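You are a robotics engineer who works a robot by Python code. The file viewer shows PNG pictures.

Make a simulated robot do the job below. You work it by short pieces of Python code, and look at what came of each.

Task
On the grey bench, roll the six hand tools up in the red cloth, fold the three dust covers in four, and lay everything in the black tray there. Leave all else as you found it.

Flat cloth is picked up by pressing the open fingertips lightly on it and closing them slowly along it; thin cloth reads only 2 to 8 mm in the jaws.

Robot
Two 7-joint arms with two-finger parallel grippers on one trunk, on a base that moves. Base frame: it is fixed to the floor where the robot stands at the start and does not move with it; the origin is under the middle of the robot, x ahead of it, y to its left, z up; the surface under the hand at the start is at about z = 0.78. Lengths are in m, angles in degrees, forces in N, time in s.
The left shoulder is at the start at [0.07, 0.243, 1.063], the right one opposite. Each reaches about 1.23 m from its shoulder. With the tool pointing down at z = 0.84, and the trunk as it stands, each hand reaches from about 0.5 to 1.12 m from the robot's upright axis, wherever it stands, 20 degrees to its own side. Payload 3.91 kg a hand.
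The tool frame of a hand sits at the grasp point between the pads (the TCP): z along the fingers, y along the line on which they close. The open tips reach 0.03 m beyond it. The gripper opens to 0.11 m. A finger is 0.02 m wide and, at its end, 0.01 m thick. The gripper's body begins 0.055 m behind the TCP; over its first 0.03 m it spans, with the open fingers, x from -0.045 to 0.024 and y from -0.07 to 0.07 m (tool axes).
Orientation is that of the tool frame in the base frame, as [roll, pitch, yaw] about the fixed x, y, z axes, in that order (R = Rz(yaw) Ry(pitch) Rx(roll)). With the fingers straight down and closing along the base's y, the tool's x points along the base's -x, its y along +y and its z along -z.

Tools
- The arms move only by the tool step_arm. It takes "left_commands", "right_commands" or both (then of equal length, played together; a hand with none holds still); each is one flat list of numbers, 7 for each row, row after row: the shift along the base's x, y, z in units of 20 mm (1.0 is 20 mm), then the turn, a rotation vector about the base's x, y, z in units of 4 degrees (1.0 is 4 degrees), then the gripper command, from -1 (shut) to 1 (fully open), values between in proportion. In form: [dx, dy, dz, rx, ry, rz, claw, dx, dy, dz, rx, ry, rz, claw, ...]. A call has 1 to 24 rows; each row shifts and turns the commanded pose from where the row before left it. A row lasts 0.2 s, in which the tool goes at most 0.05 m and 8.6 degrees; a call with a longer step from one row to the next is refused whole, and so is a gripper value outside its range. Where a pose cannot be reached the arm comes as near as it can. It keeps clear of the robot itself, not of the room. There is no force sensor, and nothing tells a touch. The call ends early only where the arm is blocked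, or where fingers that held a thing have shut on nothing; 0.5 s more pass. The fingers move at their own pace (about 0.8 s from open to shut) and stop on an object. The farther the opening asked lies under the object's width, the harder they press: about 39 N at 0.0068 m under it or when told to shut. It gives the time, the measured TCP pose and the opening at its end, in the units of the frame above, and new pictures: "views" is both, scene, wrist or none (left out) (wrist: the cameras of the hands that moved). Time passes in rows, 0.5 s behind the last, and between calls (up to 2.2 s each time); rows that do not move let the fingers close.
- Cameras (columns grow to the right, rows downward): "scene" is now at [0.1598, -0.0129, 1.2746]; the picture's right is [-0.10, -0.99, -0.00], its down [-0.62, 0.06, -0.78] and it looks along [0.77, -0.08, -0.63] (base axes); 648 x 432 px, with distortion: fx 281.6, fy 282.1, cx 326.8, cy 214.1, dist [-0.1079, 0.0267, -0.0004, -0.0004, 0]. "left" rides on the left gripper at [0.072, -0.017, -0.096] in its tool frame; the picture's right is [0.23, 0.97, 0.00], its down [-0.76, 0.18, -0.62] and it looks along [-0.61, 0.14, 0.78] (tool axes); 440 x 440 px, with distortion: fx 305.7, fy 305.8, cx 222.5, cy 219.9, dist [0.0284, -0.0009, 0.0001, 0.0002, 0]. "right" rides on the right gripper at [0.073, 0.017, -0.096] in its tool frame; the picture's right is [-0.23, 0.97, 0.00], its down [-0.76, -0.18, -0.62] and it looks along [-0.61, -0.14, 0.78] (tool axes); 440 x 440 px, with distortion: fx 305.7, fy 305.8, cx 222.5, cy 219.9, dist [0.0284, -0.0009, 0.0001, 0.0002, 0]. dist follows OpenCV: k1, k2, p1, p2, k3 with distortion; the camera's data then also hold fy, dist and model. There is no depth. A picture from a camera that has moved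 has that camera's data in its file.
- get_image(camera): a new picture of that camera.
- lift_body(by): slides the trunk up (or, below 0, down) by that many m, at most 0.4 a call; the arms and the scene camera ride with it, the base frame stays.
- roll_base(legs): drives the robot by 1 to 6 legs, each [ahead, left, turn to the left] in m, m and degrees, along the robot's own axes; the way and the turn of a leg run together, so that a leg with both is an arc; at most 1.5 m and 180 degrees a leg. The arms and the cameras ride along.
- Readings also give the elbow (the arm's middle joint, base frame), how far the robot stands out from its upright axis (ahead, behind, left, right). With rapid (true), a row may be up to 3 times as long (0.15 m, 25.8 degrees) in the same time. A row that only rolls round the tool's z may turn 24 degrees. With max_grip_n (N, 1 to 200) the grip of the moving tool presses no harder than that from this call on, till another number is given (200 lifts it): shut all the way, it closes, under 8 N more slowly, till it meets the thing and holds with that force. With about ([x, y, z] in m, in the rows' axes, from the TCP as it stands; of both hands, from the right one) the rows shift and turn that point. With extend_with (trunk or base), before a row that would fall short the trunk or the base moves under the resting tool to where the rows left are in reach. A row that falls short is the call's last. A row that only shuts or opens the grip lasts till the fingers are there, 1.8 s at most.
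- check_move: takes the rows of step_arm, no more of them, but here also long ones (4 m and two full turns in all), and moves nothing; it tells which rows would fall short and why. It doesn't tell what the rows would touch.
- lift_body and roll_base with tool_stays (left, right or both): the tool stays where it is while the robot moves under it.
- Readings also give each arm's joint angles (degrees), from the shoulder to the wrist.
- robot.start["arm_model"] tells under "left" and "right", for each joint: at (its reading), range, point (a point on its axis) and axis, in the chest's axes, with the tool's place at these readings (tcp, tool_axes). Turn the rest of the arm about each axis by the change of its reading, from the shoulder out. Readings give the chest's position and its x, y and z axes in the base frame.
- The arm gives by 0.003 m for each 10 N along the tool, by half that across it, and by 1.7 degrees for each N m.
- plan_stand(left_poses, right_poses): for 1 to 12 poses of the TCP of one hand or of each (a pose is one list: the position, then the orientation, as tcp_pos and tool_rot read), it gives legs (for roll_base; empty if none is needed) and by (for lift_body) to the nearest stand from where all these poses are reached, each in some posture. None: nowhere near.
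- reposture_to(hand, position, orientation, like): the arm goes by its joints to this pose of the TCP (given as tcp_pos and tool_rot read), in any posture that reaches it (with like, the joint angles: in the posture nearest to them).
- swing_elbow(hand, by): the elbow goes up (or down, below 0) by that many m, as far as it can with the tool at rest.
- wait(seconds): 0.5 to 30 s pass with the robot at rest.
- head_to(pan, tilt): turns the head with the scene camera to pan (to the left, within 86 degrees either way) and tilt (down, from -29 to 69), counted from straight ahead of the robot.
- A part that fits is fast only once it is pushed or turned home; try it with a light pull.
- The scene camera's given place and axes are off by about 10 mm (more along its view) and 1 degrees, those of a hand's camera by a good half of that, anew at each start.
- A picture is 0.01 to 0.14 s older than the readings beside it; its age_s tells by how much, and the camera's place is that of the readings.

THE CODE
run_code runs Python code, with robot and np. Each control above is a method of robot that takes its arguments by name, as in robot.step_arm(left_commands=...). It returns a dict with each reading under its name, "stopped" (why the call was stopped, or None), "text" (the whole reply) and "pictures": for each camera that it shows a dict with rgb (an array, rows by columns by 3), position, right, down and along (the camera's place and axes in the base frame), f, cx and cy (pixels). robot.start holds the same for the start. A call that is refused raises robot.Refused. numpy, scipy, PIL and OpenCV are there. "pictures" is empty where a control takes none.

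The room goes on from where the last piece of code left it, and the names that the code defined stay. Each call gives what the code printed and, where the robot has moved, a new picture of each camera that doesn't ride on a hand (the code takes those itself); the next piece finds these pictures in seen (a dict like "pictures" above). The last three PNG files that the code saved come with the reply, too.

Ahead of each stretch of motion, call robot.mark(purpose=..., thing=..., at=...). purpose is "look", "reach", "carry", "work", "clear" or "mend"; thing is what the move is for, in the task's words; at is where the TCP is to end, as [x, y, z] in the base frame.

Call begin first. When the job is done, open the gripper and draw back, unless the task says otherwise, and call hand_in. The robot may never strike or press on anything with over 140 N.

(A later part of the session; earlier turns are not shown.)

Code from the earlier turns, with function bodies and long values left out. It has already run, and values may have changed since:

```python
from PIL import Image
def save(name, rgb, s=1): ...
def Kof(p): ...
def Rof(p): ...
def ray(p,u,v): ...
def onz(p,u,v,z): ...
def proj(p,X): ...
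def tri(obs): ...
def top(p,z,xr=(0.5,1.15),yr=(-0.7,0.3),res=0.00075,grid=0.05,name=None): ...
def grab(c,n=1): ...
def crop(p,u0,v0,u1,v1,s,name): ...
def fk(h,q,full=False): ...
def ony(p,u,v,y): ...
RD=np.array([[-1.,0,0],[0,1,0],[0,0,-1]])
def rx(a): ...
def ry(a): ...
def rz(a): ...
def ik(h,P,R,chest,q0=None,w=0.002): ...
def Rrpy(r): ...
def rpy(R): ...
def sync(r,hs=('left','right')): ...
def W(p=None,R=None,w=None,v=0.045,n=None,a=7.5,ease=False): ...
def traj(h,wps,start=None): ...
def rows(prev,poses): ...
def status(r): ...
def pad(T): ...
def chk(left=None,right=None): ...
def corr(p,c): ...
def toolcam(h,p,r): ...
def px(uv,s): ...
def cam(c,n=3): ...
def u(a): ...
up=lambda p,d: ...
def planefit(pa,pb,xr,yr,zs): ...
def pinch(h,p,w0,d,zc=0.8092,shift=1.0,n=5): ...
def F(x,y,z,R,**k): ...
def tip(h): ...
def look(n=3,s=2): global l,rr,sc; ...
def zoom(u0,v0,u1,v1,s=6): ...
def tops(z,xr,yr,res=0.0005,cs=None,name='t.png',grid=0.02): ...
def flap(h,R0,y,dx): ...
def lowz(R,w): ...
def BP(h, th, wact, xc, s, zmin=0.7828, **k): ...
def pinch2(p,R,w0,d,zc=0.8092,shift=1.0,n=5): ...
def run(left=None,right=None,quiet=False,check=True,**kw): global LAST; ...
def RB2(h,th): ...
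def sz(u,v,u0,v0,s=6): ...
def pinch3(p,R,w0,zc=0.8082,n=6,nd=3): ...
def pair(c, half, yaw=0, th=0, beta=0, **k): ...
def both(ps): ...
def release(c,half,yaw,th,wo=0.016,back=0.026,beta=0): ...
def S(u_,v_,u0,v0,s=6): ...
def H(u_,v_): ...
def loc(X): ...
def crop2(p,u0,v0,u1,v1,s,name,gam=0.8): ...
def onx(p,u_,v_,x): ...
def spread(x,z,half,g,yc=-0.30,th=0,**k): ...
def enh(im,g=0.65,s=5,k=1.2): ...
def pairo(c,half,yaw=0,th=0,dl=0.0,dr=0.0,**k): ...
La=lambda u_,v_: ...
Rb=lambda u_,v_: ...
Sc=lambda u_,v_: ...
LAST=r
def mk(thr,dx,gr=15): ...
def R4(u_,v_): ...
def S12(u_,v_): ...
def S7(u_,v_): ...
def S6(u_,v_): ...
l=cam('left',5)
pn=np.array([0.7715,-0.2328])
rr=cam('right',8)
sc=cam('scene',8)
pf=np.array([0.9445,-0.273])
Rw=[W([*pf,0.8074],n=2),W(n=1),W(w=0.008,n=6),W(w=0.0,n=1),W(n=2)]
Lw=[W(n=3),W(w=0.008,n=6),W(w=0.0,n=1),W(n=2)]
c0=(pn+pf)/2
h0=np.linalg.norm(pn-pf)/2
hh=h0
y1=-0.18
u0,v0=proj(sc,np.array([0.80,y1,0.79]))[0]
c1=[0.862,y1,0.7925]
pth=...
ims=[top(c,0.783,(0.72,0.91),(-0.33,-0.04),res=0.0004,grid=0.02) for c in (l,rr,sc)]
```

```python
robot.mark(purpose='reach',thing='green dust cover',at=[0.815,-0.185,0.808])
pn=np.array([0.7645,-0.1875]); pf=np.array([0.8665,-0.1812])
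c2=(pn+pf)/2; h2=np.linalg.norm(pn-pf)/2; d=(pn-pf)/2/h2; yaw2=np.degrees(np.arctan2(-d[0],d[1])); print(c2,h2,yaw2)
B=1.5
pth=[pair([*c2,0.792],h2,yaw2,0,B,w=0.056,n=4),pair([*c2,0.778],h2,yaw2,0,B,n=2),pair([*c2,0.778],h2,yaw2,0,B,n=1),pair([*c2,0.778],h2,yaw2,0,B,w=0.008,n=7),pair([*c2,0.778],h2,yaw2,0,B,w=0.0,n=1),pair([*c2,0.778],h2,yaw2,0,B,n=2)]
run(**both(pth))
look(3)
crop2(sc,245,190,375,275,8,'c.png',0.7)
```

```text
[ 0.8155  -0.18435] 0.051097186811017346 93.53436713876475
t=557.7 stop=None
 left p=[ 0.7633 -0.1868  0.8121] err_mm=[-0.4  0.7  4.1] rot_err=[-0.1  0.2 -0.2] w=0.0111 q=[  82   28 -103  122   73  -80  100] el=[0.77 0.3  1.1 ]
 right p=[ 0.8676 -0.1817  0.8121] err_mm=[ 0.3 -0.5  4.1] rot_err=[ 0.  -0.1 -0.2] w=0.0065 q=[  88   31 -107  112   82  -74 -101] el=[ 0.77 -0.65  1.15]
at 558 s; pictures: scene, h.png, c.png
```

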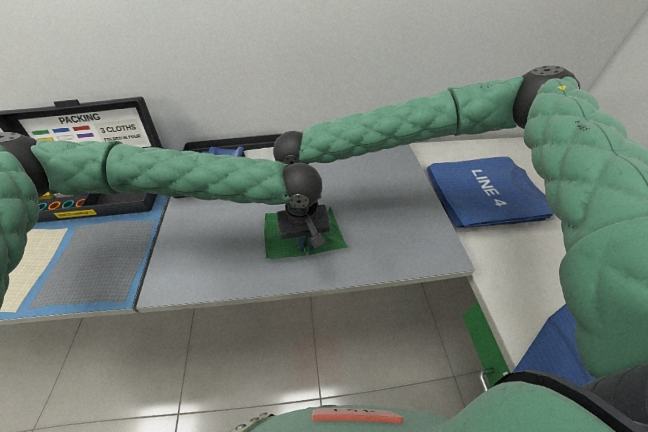

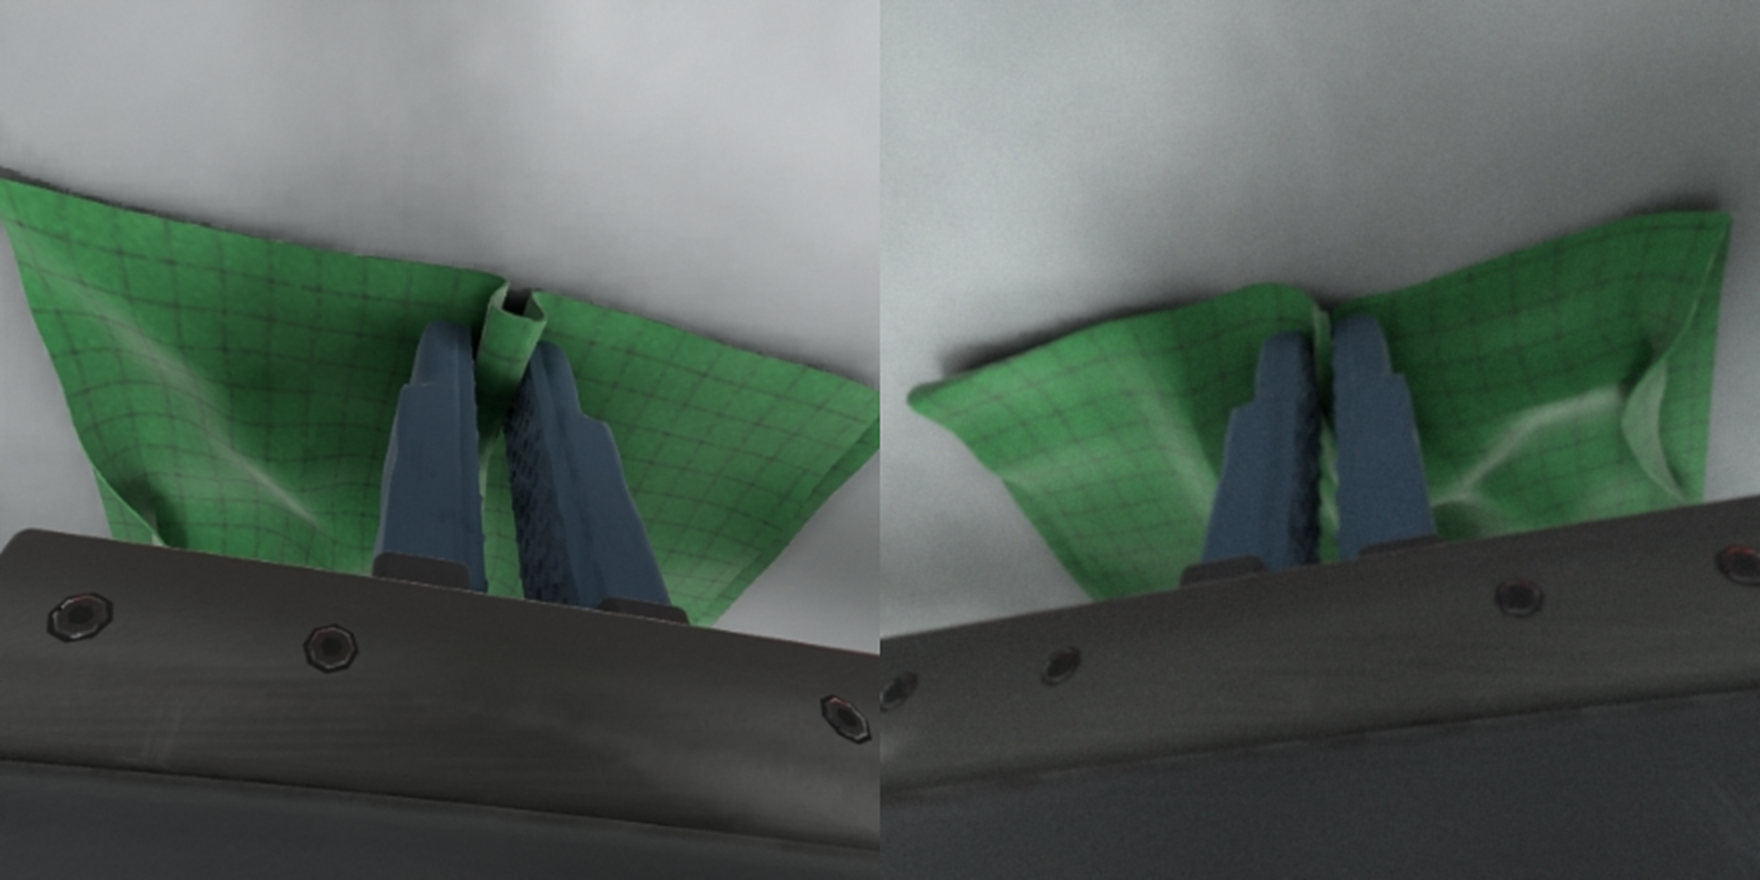

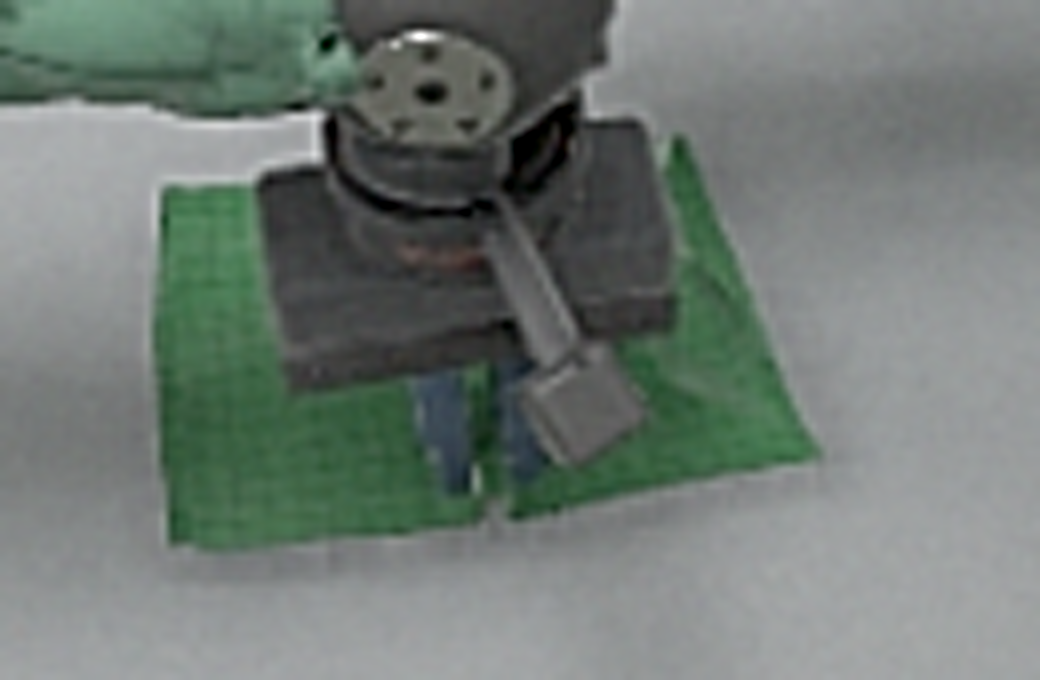

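```python
print(LAST['text'][-600:])
robot.mark(purpose='work',thing='green dust cover',at=[0.815,-0.185,0.811])
run(**both([pair([*c2,0.781],h2,yaw2,0,B,w=0.0,n=2),pair([*c2,0.781],h2,yaw2,0,B,n=2)]))
look(3)
```

```text
_pos: [0.8676, -0.1817, 0.8121]
right_tool_rot: [180.0, 1.4, 3.3]
right_width: 0.0065
right_joint angles: [87.6, 31.0, -107.1, 111.9, 82.0, -74.1, -101.0]
right_elbow: [0.766, -0.651, 1.152]
left joints allow a turn about the tool's z of: [170.0, -90.0]
right joints allow a turn about the tool's z of: [150.0, -70.0]
trunk travel left (down, up): [-0.628, 0.312]
robot x, y, heading: [0.2147, -0.1609, -0.1]
stands out: [0.76, 0.27, 0.55, 0.58]
chest position: [0.2236, -0.162, 1.1826]
chest axes: [[1.0, 0.0034, -0.0083], [-0.0034, 1.0, 0.0002], [0.0083, -0.0002, 1.0]]
head pan, tilt: [-8.1, 47.9]
t=559.0 stop=None
 left p=[ 0.7631 -0.1867  0.8124] err_mm=[-0.6  0.8  1.4] rot_err=[-0.1  0.1 -0.2] w=0.0111 q=[  82   28 -103  123   73  -80  100] el=[0.77 0.3  1.1 ]
 right p=[ 0.8676 -0.182   0.8122] err_mm=[ 0.3 -0.8  1.2] rot_err=[-0.   0.1 -0.2] w=0.0024 q=[  88   31 -107  112   82  -74 -101] el=[ 0.77 -0.65  1.15]
at 559 s; pictures: scene, h.png
```

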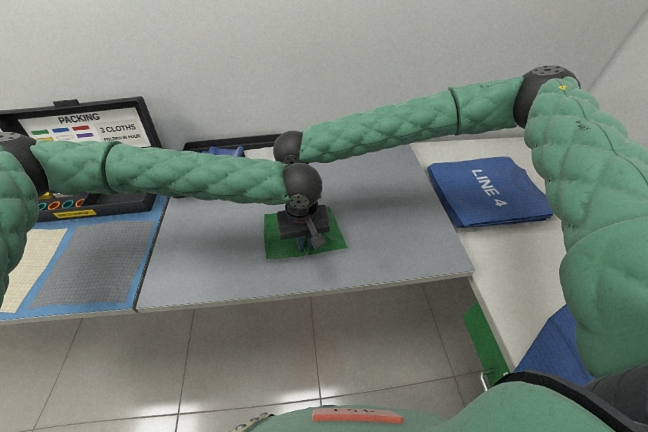

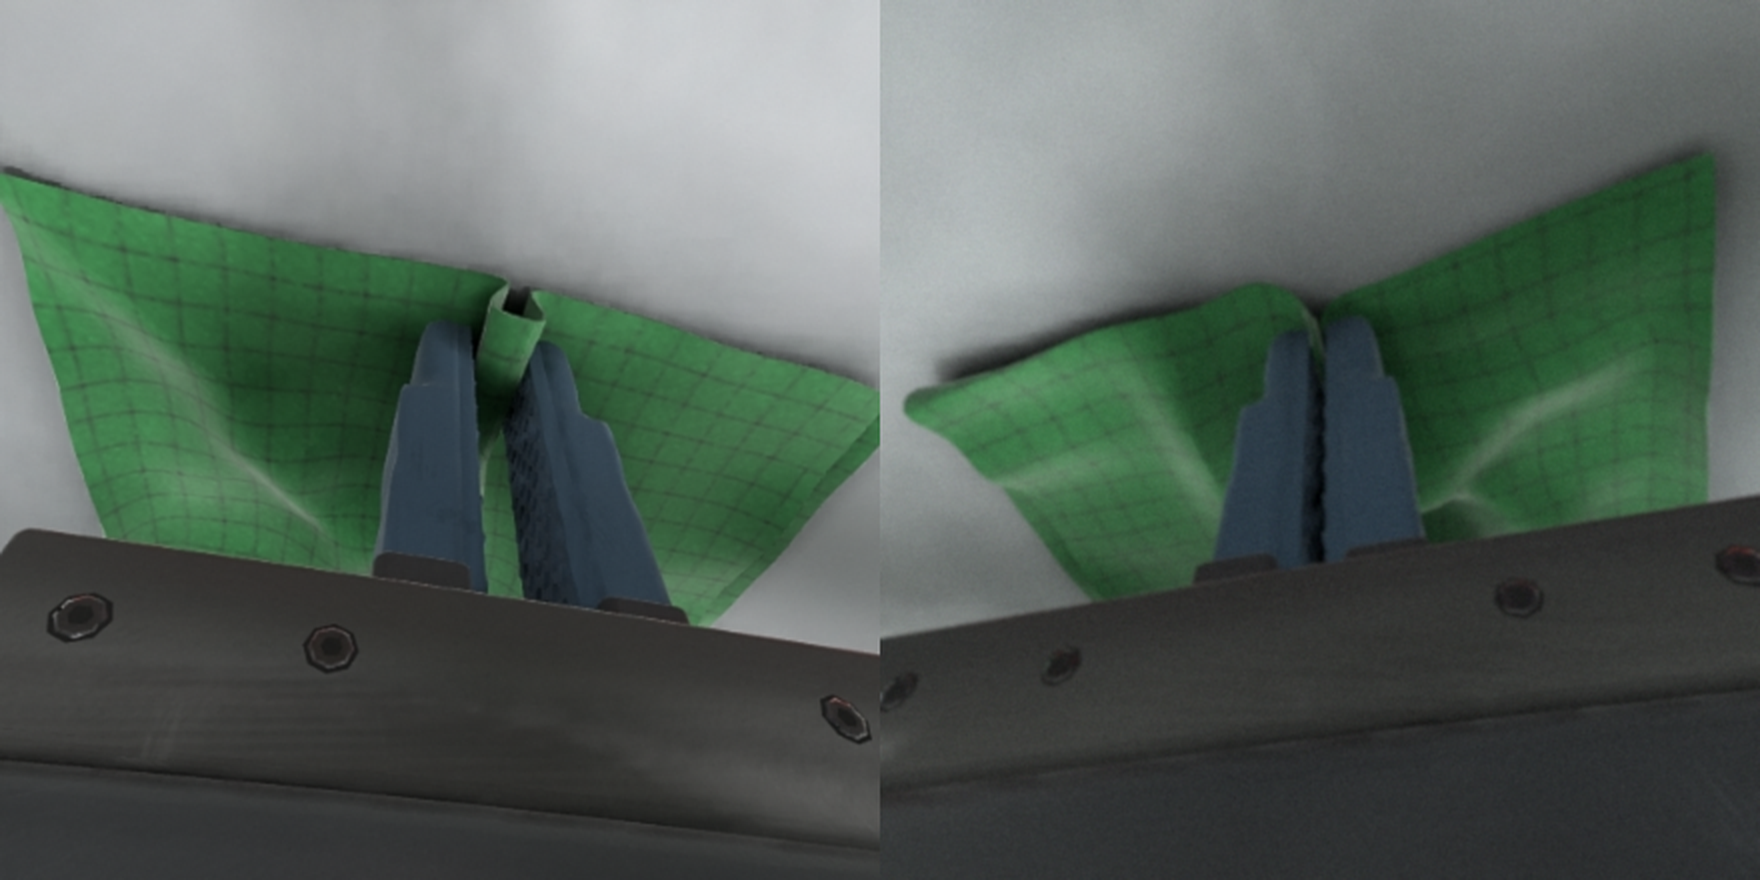

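```python
robot.mark(purpose='carry',thing='green dust cover',at=[0.815,-0.185,0.845])
run(**both([pair([*c2,0.79],h2,yaw2,0,B,n=2),pair([*c2,0.815],h2,yaw2,0,B,n=3)]))
look(3)
crop2(sc,245,190,375,275,8,'c.png',0.7)
```

```text
t=560.5 stop=None
 left p=[ 0.7624 -0.1862  0.8448] err_mm=[-1.3  1.3 -0.2] rot_err=[-0.1  0.2 -0.2] w=0.0111 q=[  84   28 -101  124   75  -82  100] el=[0.77 0.31 1.12]
 right p=[ 0.8674 -0.1819  0.845 ] err_mm=[ 0.1 -0.7  0. ] rot_err=[-0.1  0.1 -0.2] w=0.0024 q=[  89   32 -105  113   84  -76 -101] el=[ 0.76 -0.66  1.17]
at 560 s; pictures: scene, h.png, c.png
```

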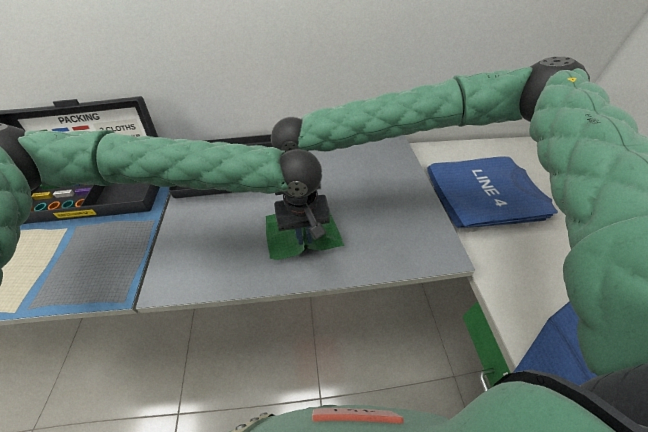

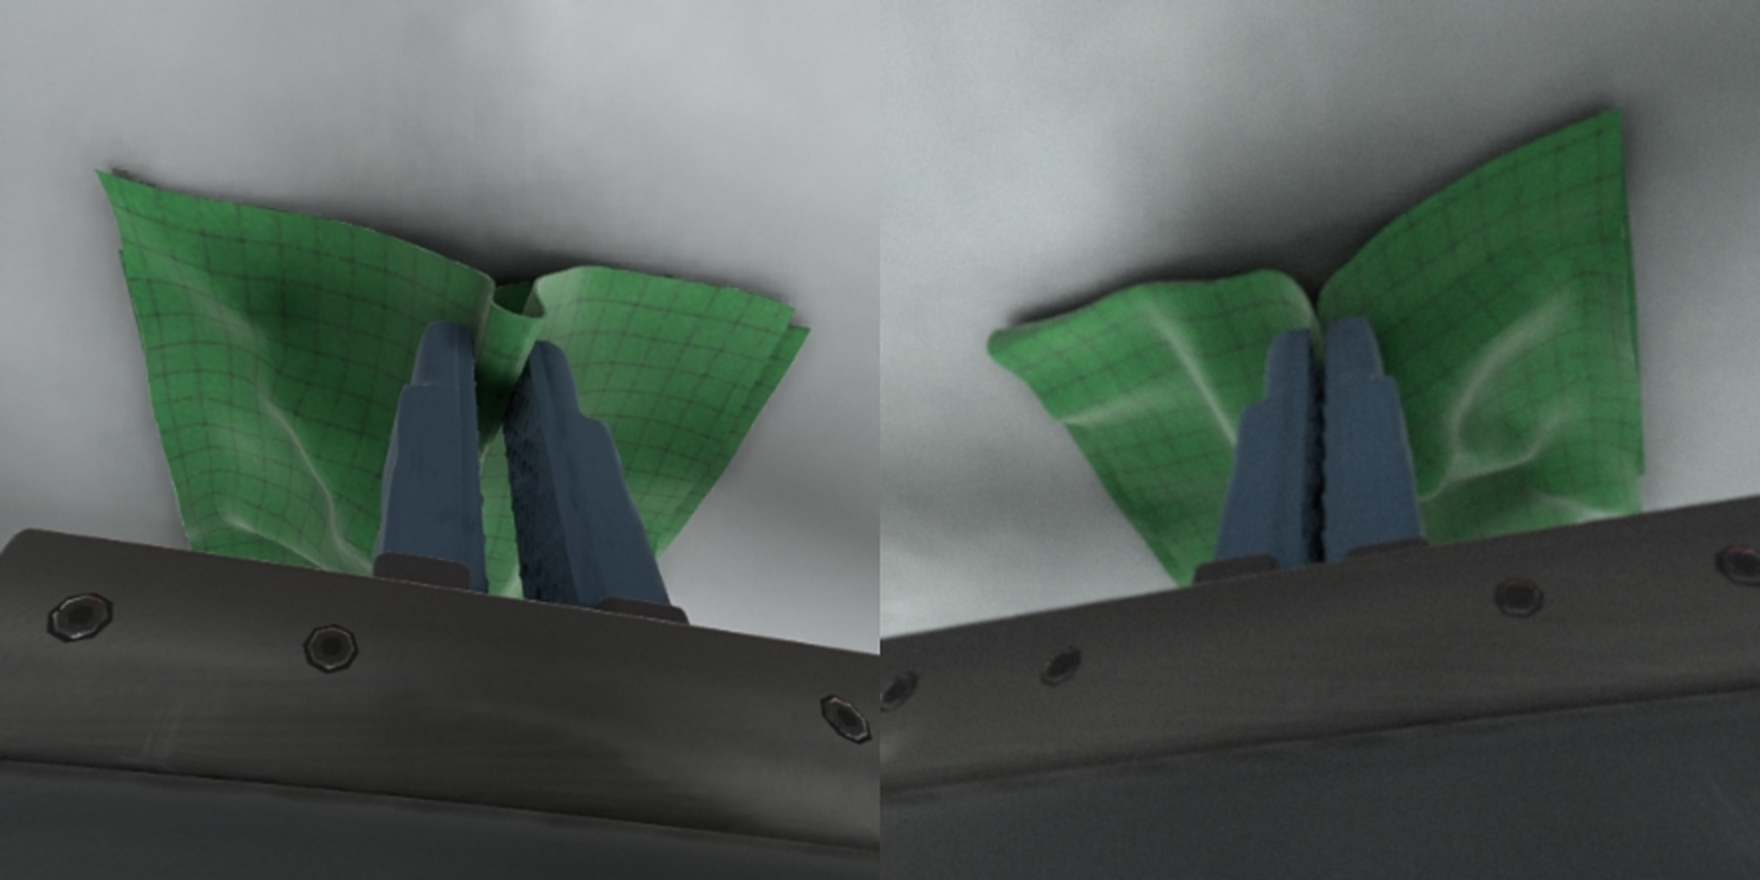

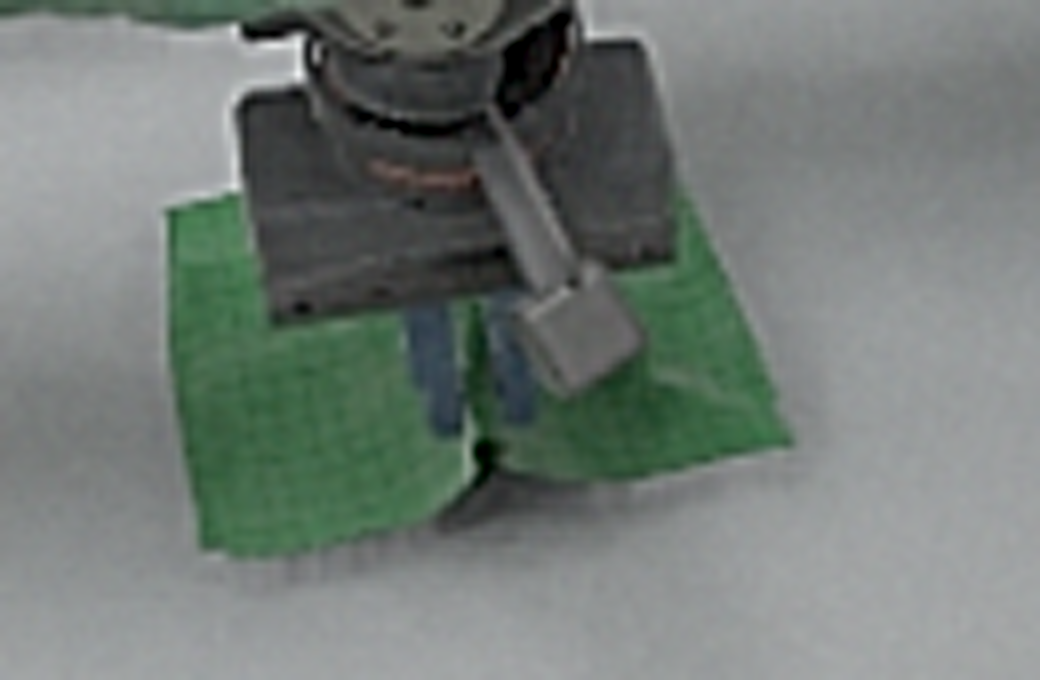

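```python
robot.mark(purpose='carry',thing='green dust cover',at=[0.90,-0.14,0.99])
pth=[pair([0.817,-0.184,0.87],h2,90,0,B,n=3),pair([0.83,-0.175,0.925],h2,70,0,B,n=4),pair([0.87,-0.15,0.955],h2,35,-4,B,n=5),pair([0.91,-0.12,0.962],h2,5,-8,B,n=4)]
run(**both(pth))
look(3)
u0,v0=proj(sc,np.array([0.91,-0.12,0.92]))[0]
crop2(sc,int(u0)-55,int(v0)-45,int(u0)+55,int(v0)+45,9,'c.png',0.7)
```

```text
t=564.8 stop=None
 left p=[ 0.9007 -0.0677  0.9912] err_mm=[-0.6  1.  -0.5] rot_err=[ 0.1 -0.2 -0.2] w=0.0105 q=[ 96  41 -96 118  84 -83  -8] el=[0.71 0.41 1.22]
 right p=[ 0.9099 -0.1725  0.9911] err_mm=[-0.5 -0.5 -0.6] rot_err=[-0.1 -0.2  0.1] w=0.0024 q=[  99   33 -100  114   87  -79  -13] el=[ 0.76 -0.66  1.25]
at 566 s; pictures: scene, h.png, c.png
```

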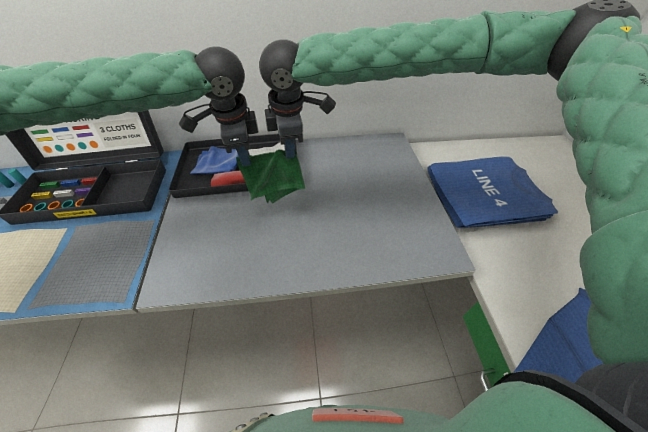

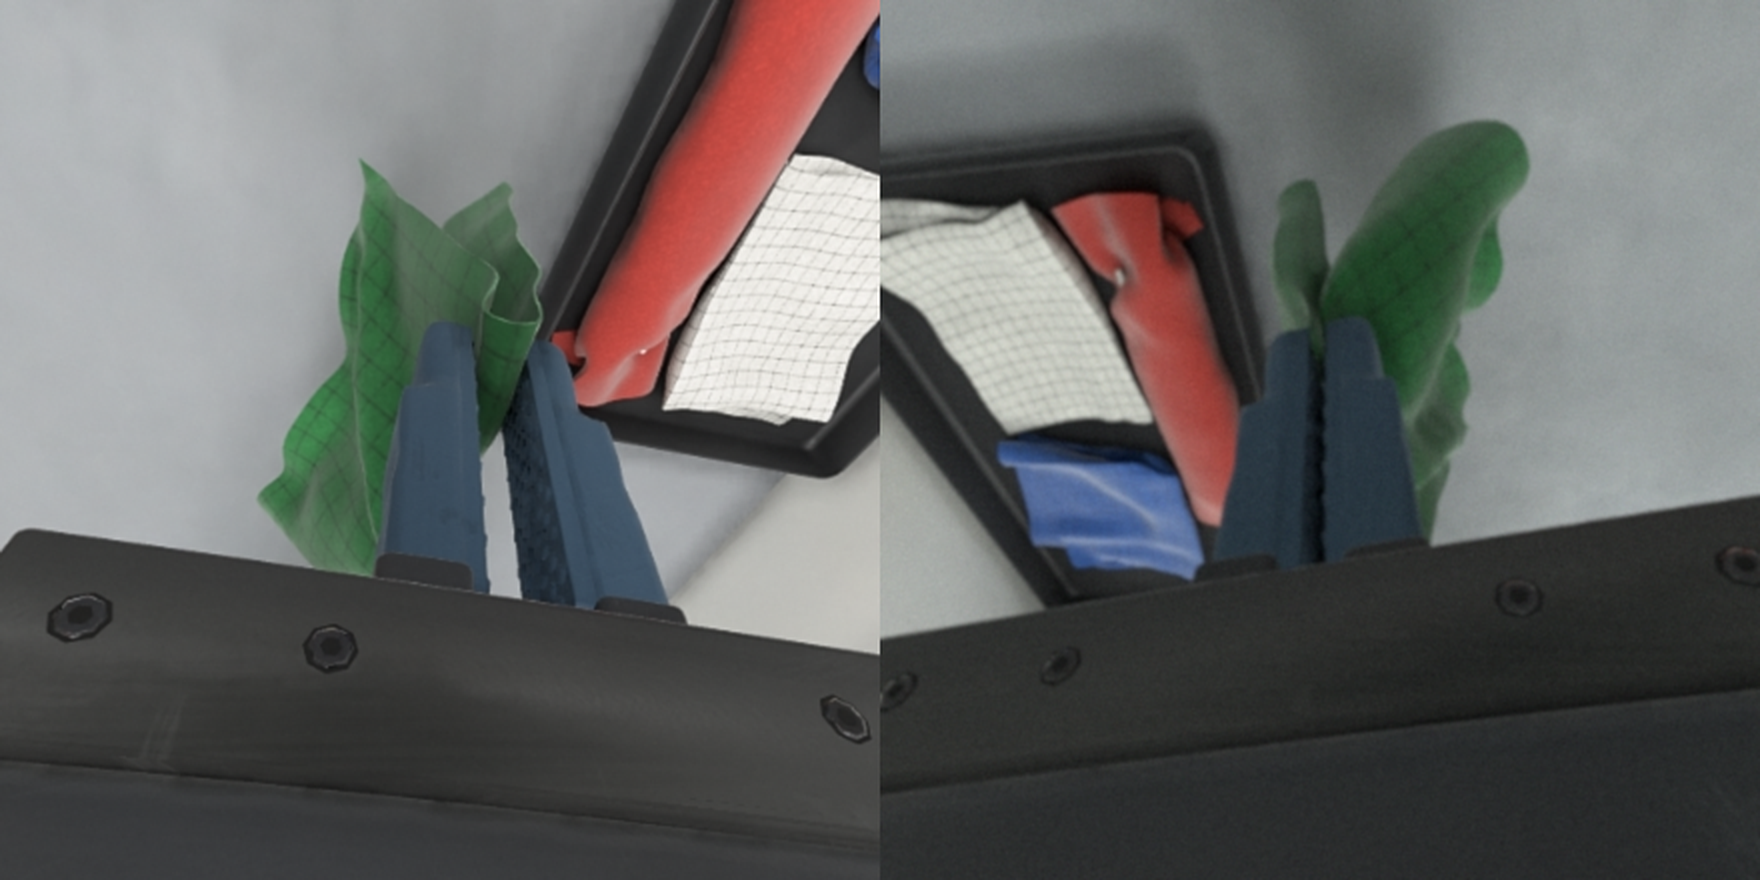

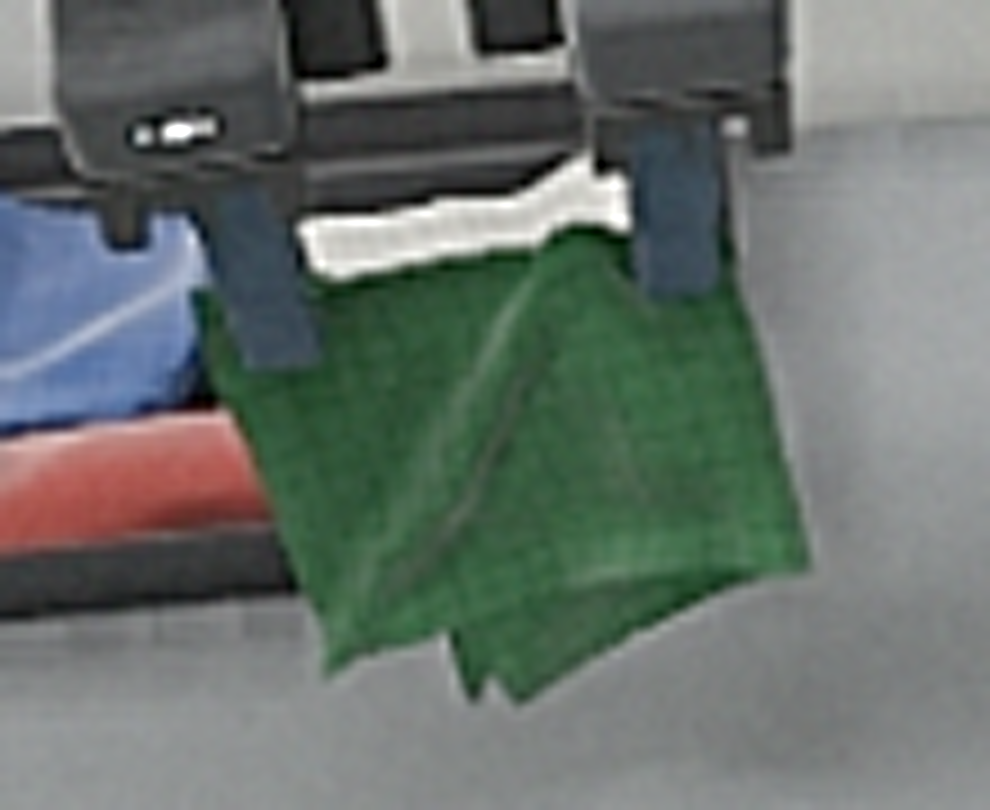

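```python
def tilt(pr,a,yaw=0,th=0,s=2*h2,beta=1.5,dl=0.0,sl=0.0,wl=None,**k):
    # right fingertip at pr; the pair is tilted by a about the axis normal to the hanging packet (left hand low)
    M=rz(yaw)@ry(th)@rx(-a); pr=np.array(pr,float)
    Rl=M@rx(-beta)@rz(-90)@RD; Rr_=M@rx(beta)@rz(90)@RD
    pl=pr+M@np.array([0,s+sl,0])+dl*Rl[:,2]
    kl=dict(k); 
    if wl is not None: kl['w']=wl
    return {'left':F(*pl,Rl,**kl),'right':F(*pr,Rr_,**k)}
print(tip('right'))
for yw in (0,25,45):
    pth=[tilt([0.905,-0.17,0.995],25,yw/2,-3,n=4),tilt([0.90,-0.17,1.02],52,yw,0,n=5)]
    print(yw,end=' '); chk(**both(pth))
```

```text
[ 0.91445341 -0.17090275  0.962     ]
0 every row is in reach
25 every row is in reach
45 every row is in reach
at 566 s; pictures: scene
```

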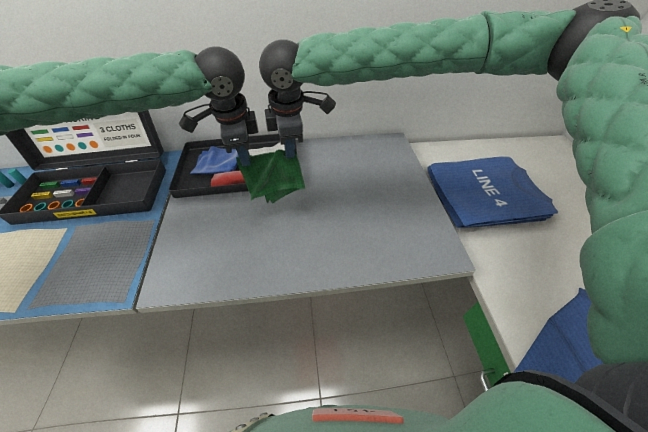

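```python
robot.mark(purpose='mend',thing='green dust cover',at=[0.90,-0.085,0.96])
pth=[tilt([0.905,-0.17,0.995],25,0,-3,n=4),tilt([0.90,-0.17,1.02],54,0,0,n=5)]
run(**both(pth))
look(3)
u0,v0=proj(sc,np.array([0.90,-0.17,0.94]))[0]
crop2(sc,int(u0)-55,int(v0)-50,int(u0)+55,int(v0)+50,9,'c.png',0.7)
```

```text
t=568.4 stop=None
 left p=[ 0.8991 -0.0843  0.9537] err_mm=[-0.9  0.9 -0.6] rot_err=[ 0.  -0.2  0.2] w=0.0105 q=[ 71  53 -80 116 111 -43 -43] el=[0.62 0.49 1.08]
 right p=[ 0.8999 -0.1477  1.0387] err_mm=[-0.1 -1.5  0.4] rot_err=[-0.   0.1  0.1] w=0.0024 q=[ 119    4 -126  100  108 -107  -10] el=[ 0.77 -0.41  1.43]
at 570 s; pictures: scene, h.png, c.png
```

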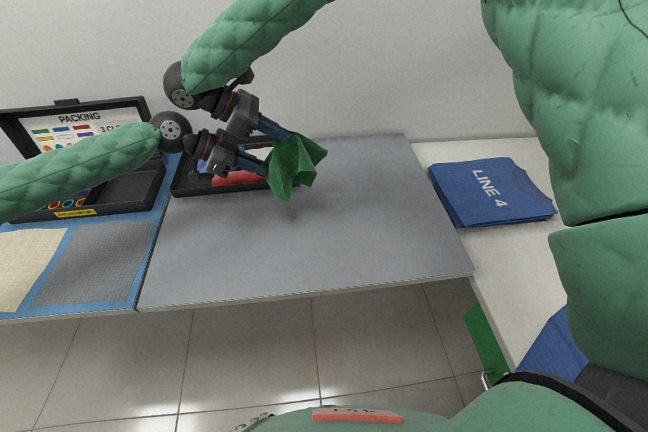

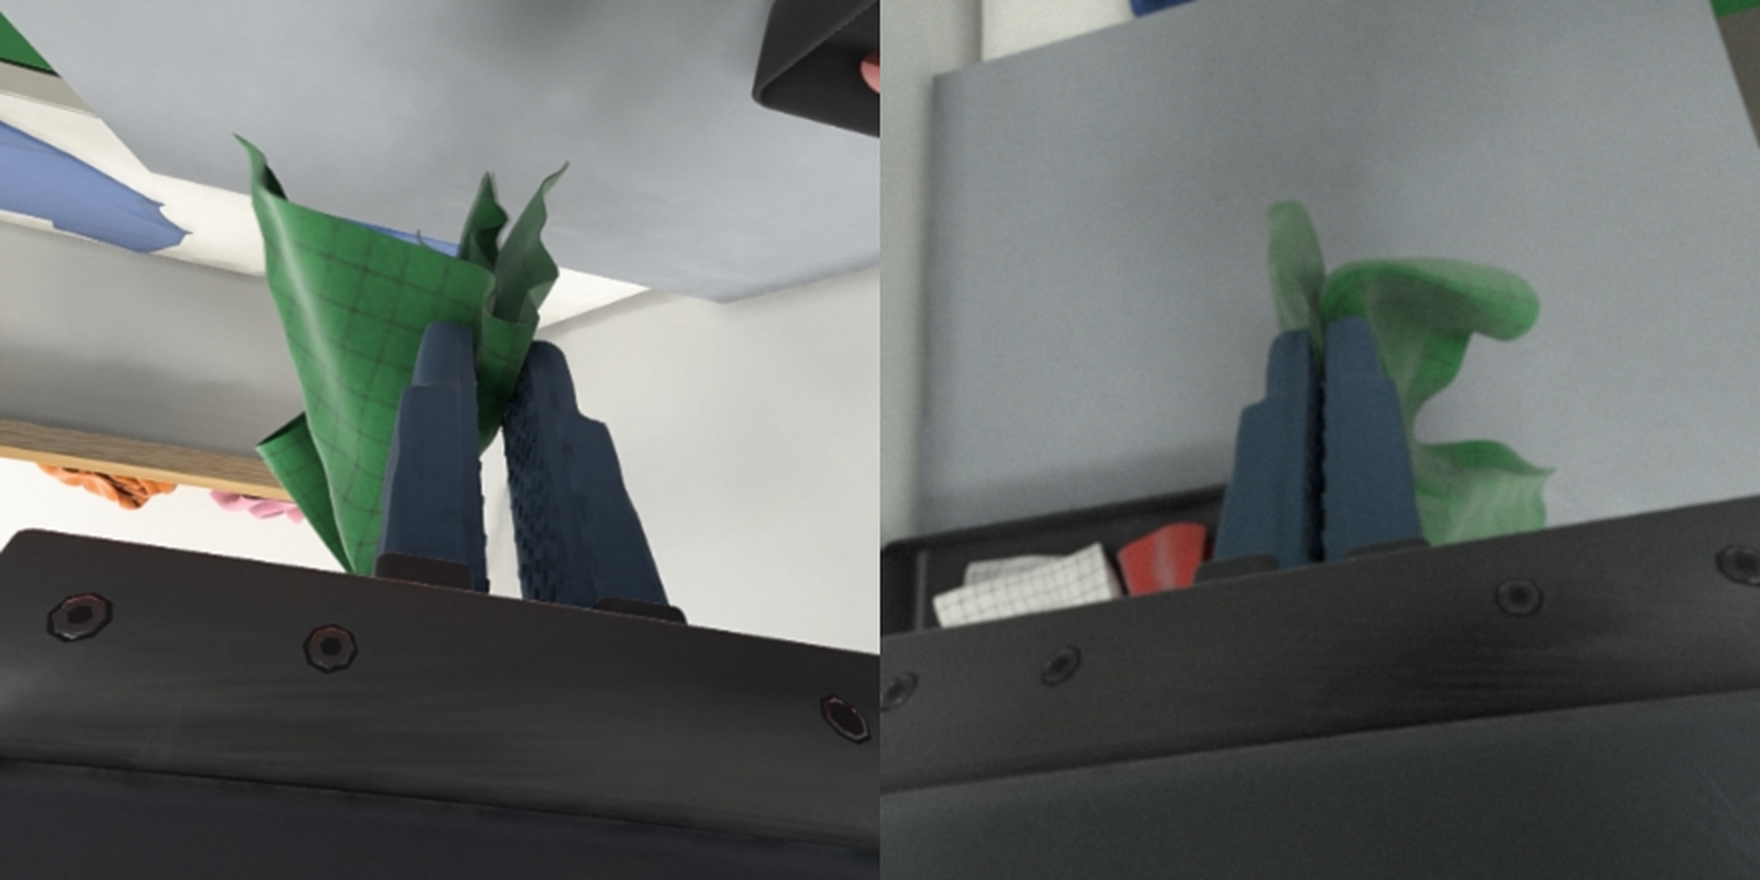

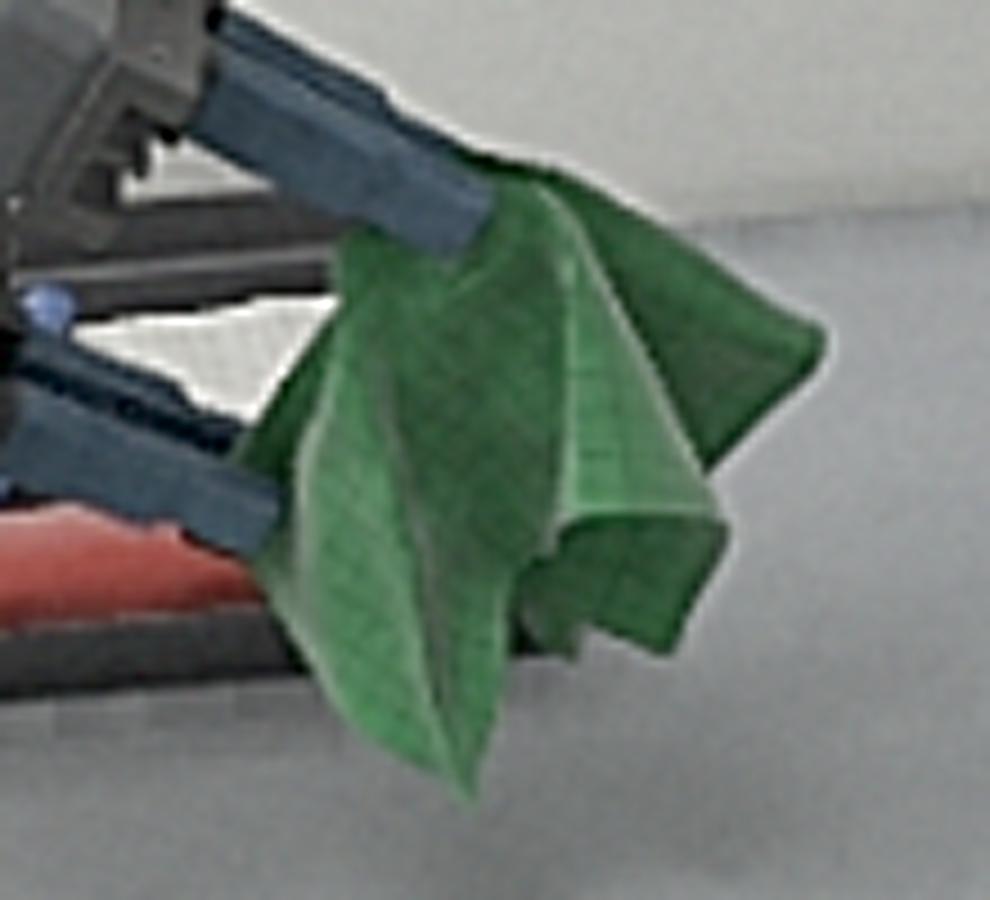

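```python
U0,V0=int(u0)-55,int(v0)-50
def S9(u_,v_): return (sc,U0+u_/9,V0+v_/9)
Ls={'a':(235,134),'b':(417,232),'c':(488,172),'d':(568,162),'e':(257,445)}
Ss={'1':(470,797),'2':(575,657),'3':(670,652),'4':(727,520),'5':(825,345)}
for k,v in Ls.items():
    for k2,v2 in Ss.items():
        X,res=tri([H(*v),S9(*v2)])
        if res[0]<0.004: print(k,k2,np.round(X,3),round(res[0],4))
print(tip('left'),tip('right'))
crop2(l,100,50,310,240,5,'a.png',0.7)
```

```text
a 1 [ 0.825 -0.153  0.884] 0.0027
b 2 [ 0.878 -0.186  0.887] 0.0022
b 3 [ 0.88  -0.212  0.881] 0.0005
c 2 [ 0.901 -0.186  0.862] 0.0001
c 3 [ 0.905 -0.214  0.853] 0.0021
e 4 [ 0.829 -0.224  0.975] 0.0034
[ 0.9        -0.10993165  0.93732302] [ 0.9  -0.17  1.02]
at 570 s; pictures: a.png
```

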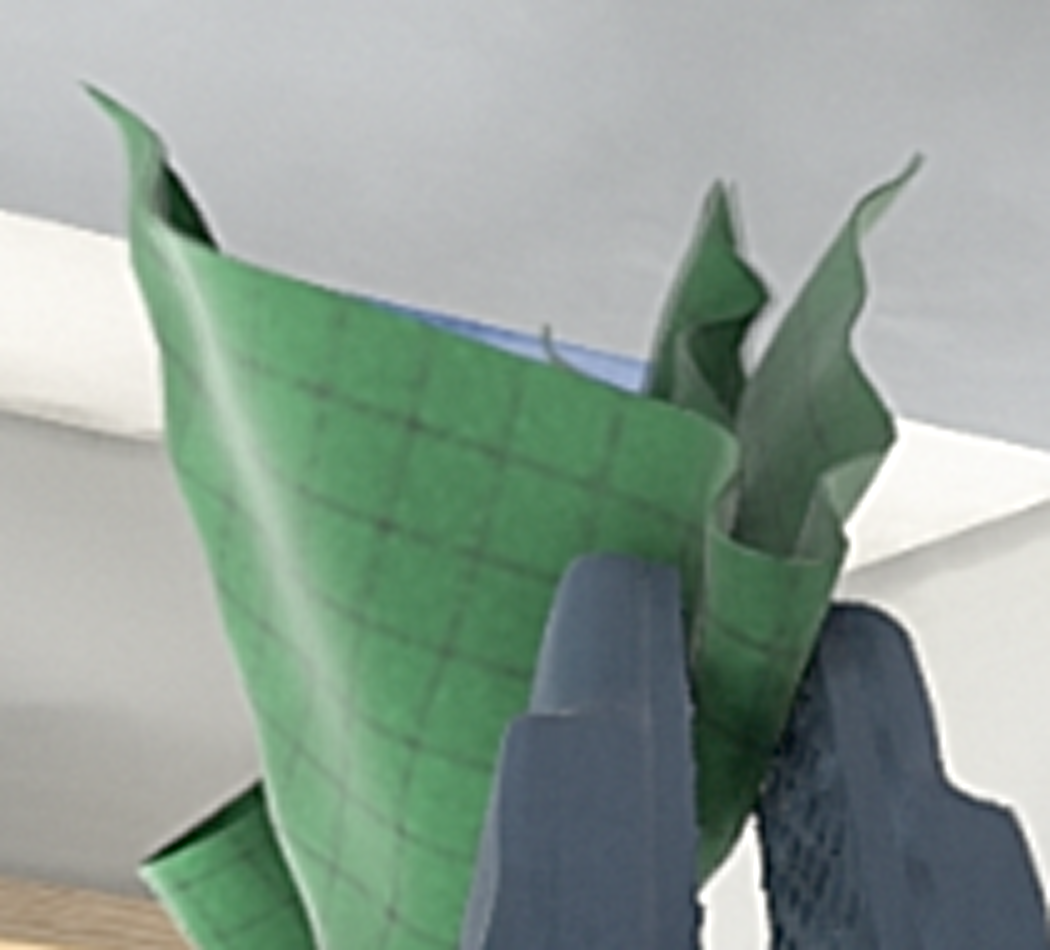

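```python
robot.mark(purpose='mend',thing='green dust cover',at=[0.90,-0.098,0.947])
P0=[0.90,-0.17,1.02]
pth=[tilt(P0,54,wl=0.026,n=2),tilt(P0,54,n=1),tilt(P0,54,dl=0.016,n=4)]
run(**both(pth))
look(3)
crop2(l,100,50,310,240,5,'a.png',0.7)
crop2(sc,U0,V0,U0+110,V0+100,9,'c.png',0.7)
```

```text
t=572.1 stop=None
 left p=[ 0.8988 -0.097   0.9444] err_mm=[-1.2  1.4 -0.9] rot_err=[-0.1 -0.2  0.2] w=0.0254 q=[ 71  52 -81 116 110 -42 -42] el=[0.63 0.48 1.07]
 right p=[ 0.8999 -0.1467  1.0386] err_mm=[-0.1 -0.5  0.3] rot_err=[-0.   0.1  0.1] w=0.0024 q=[ 119    4 -126  100  108 -107  -10] el=[ 0.77 -0.4   1.43]
at 572 s; pictures: scene, h.png, a.png, c.png
```

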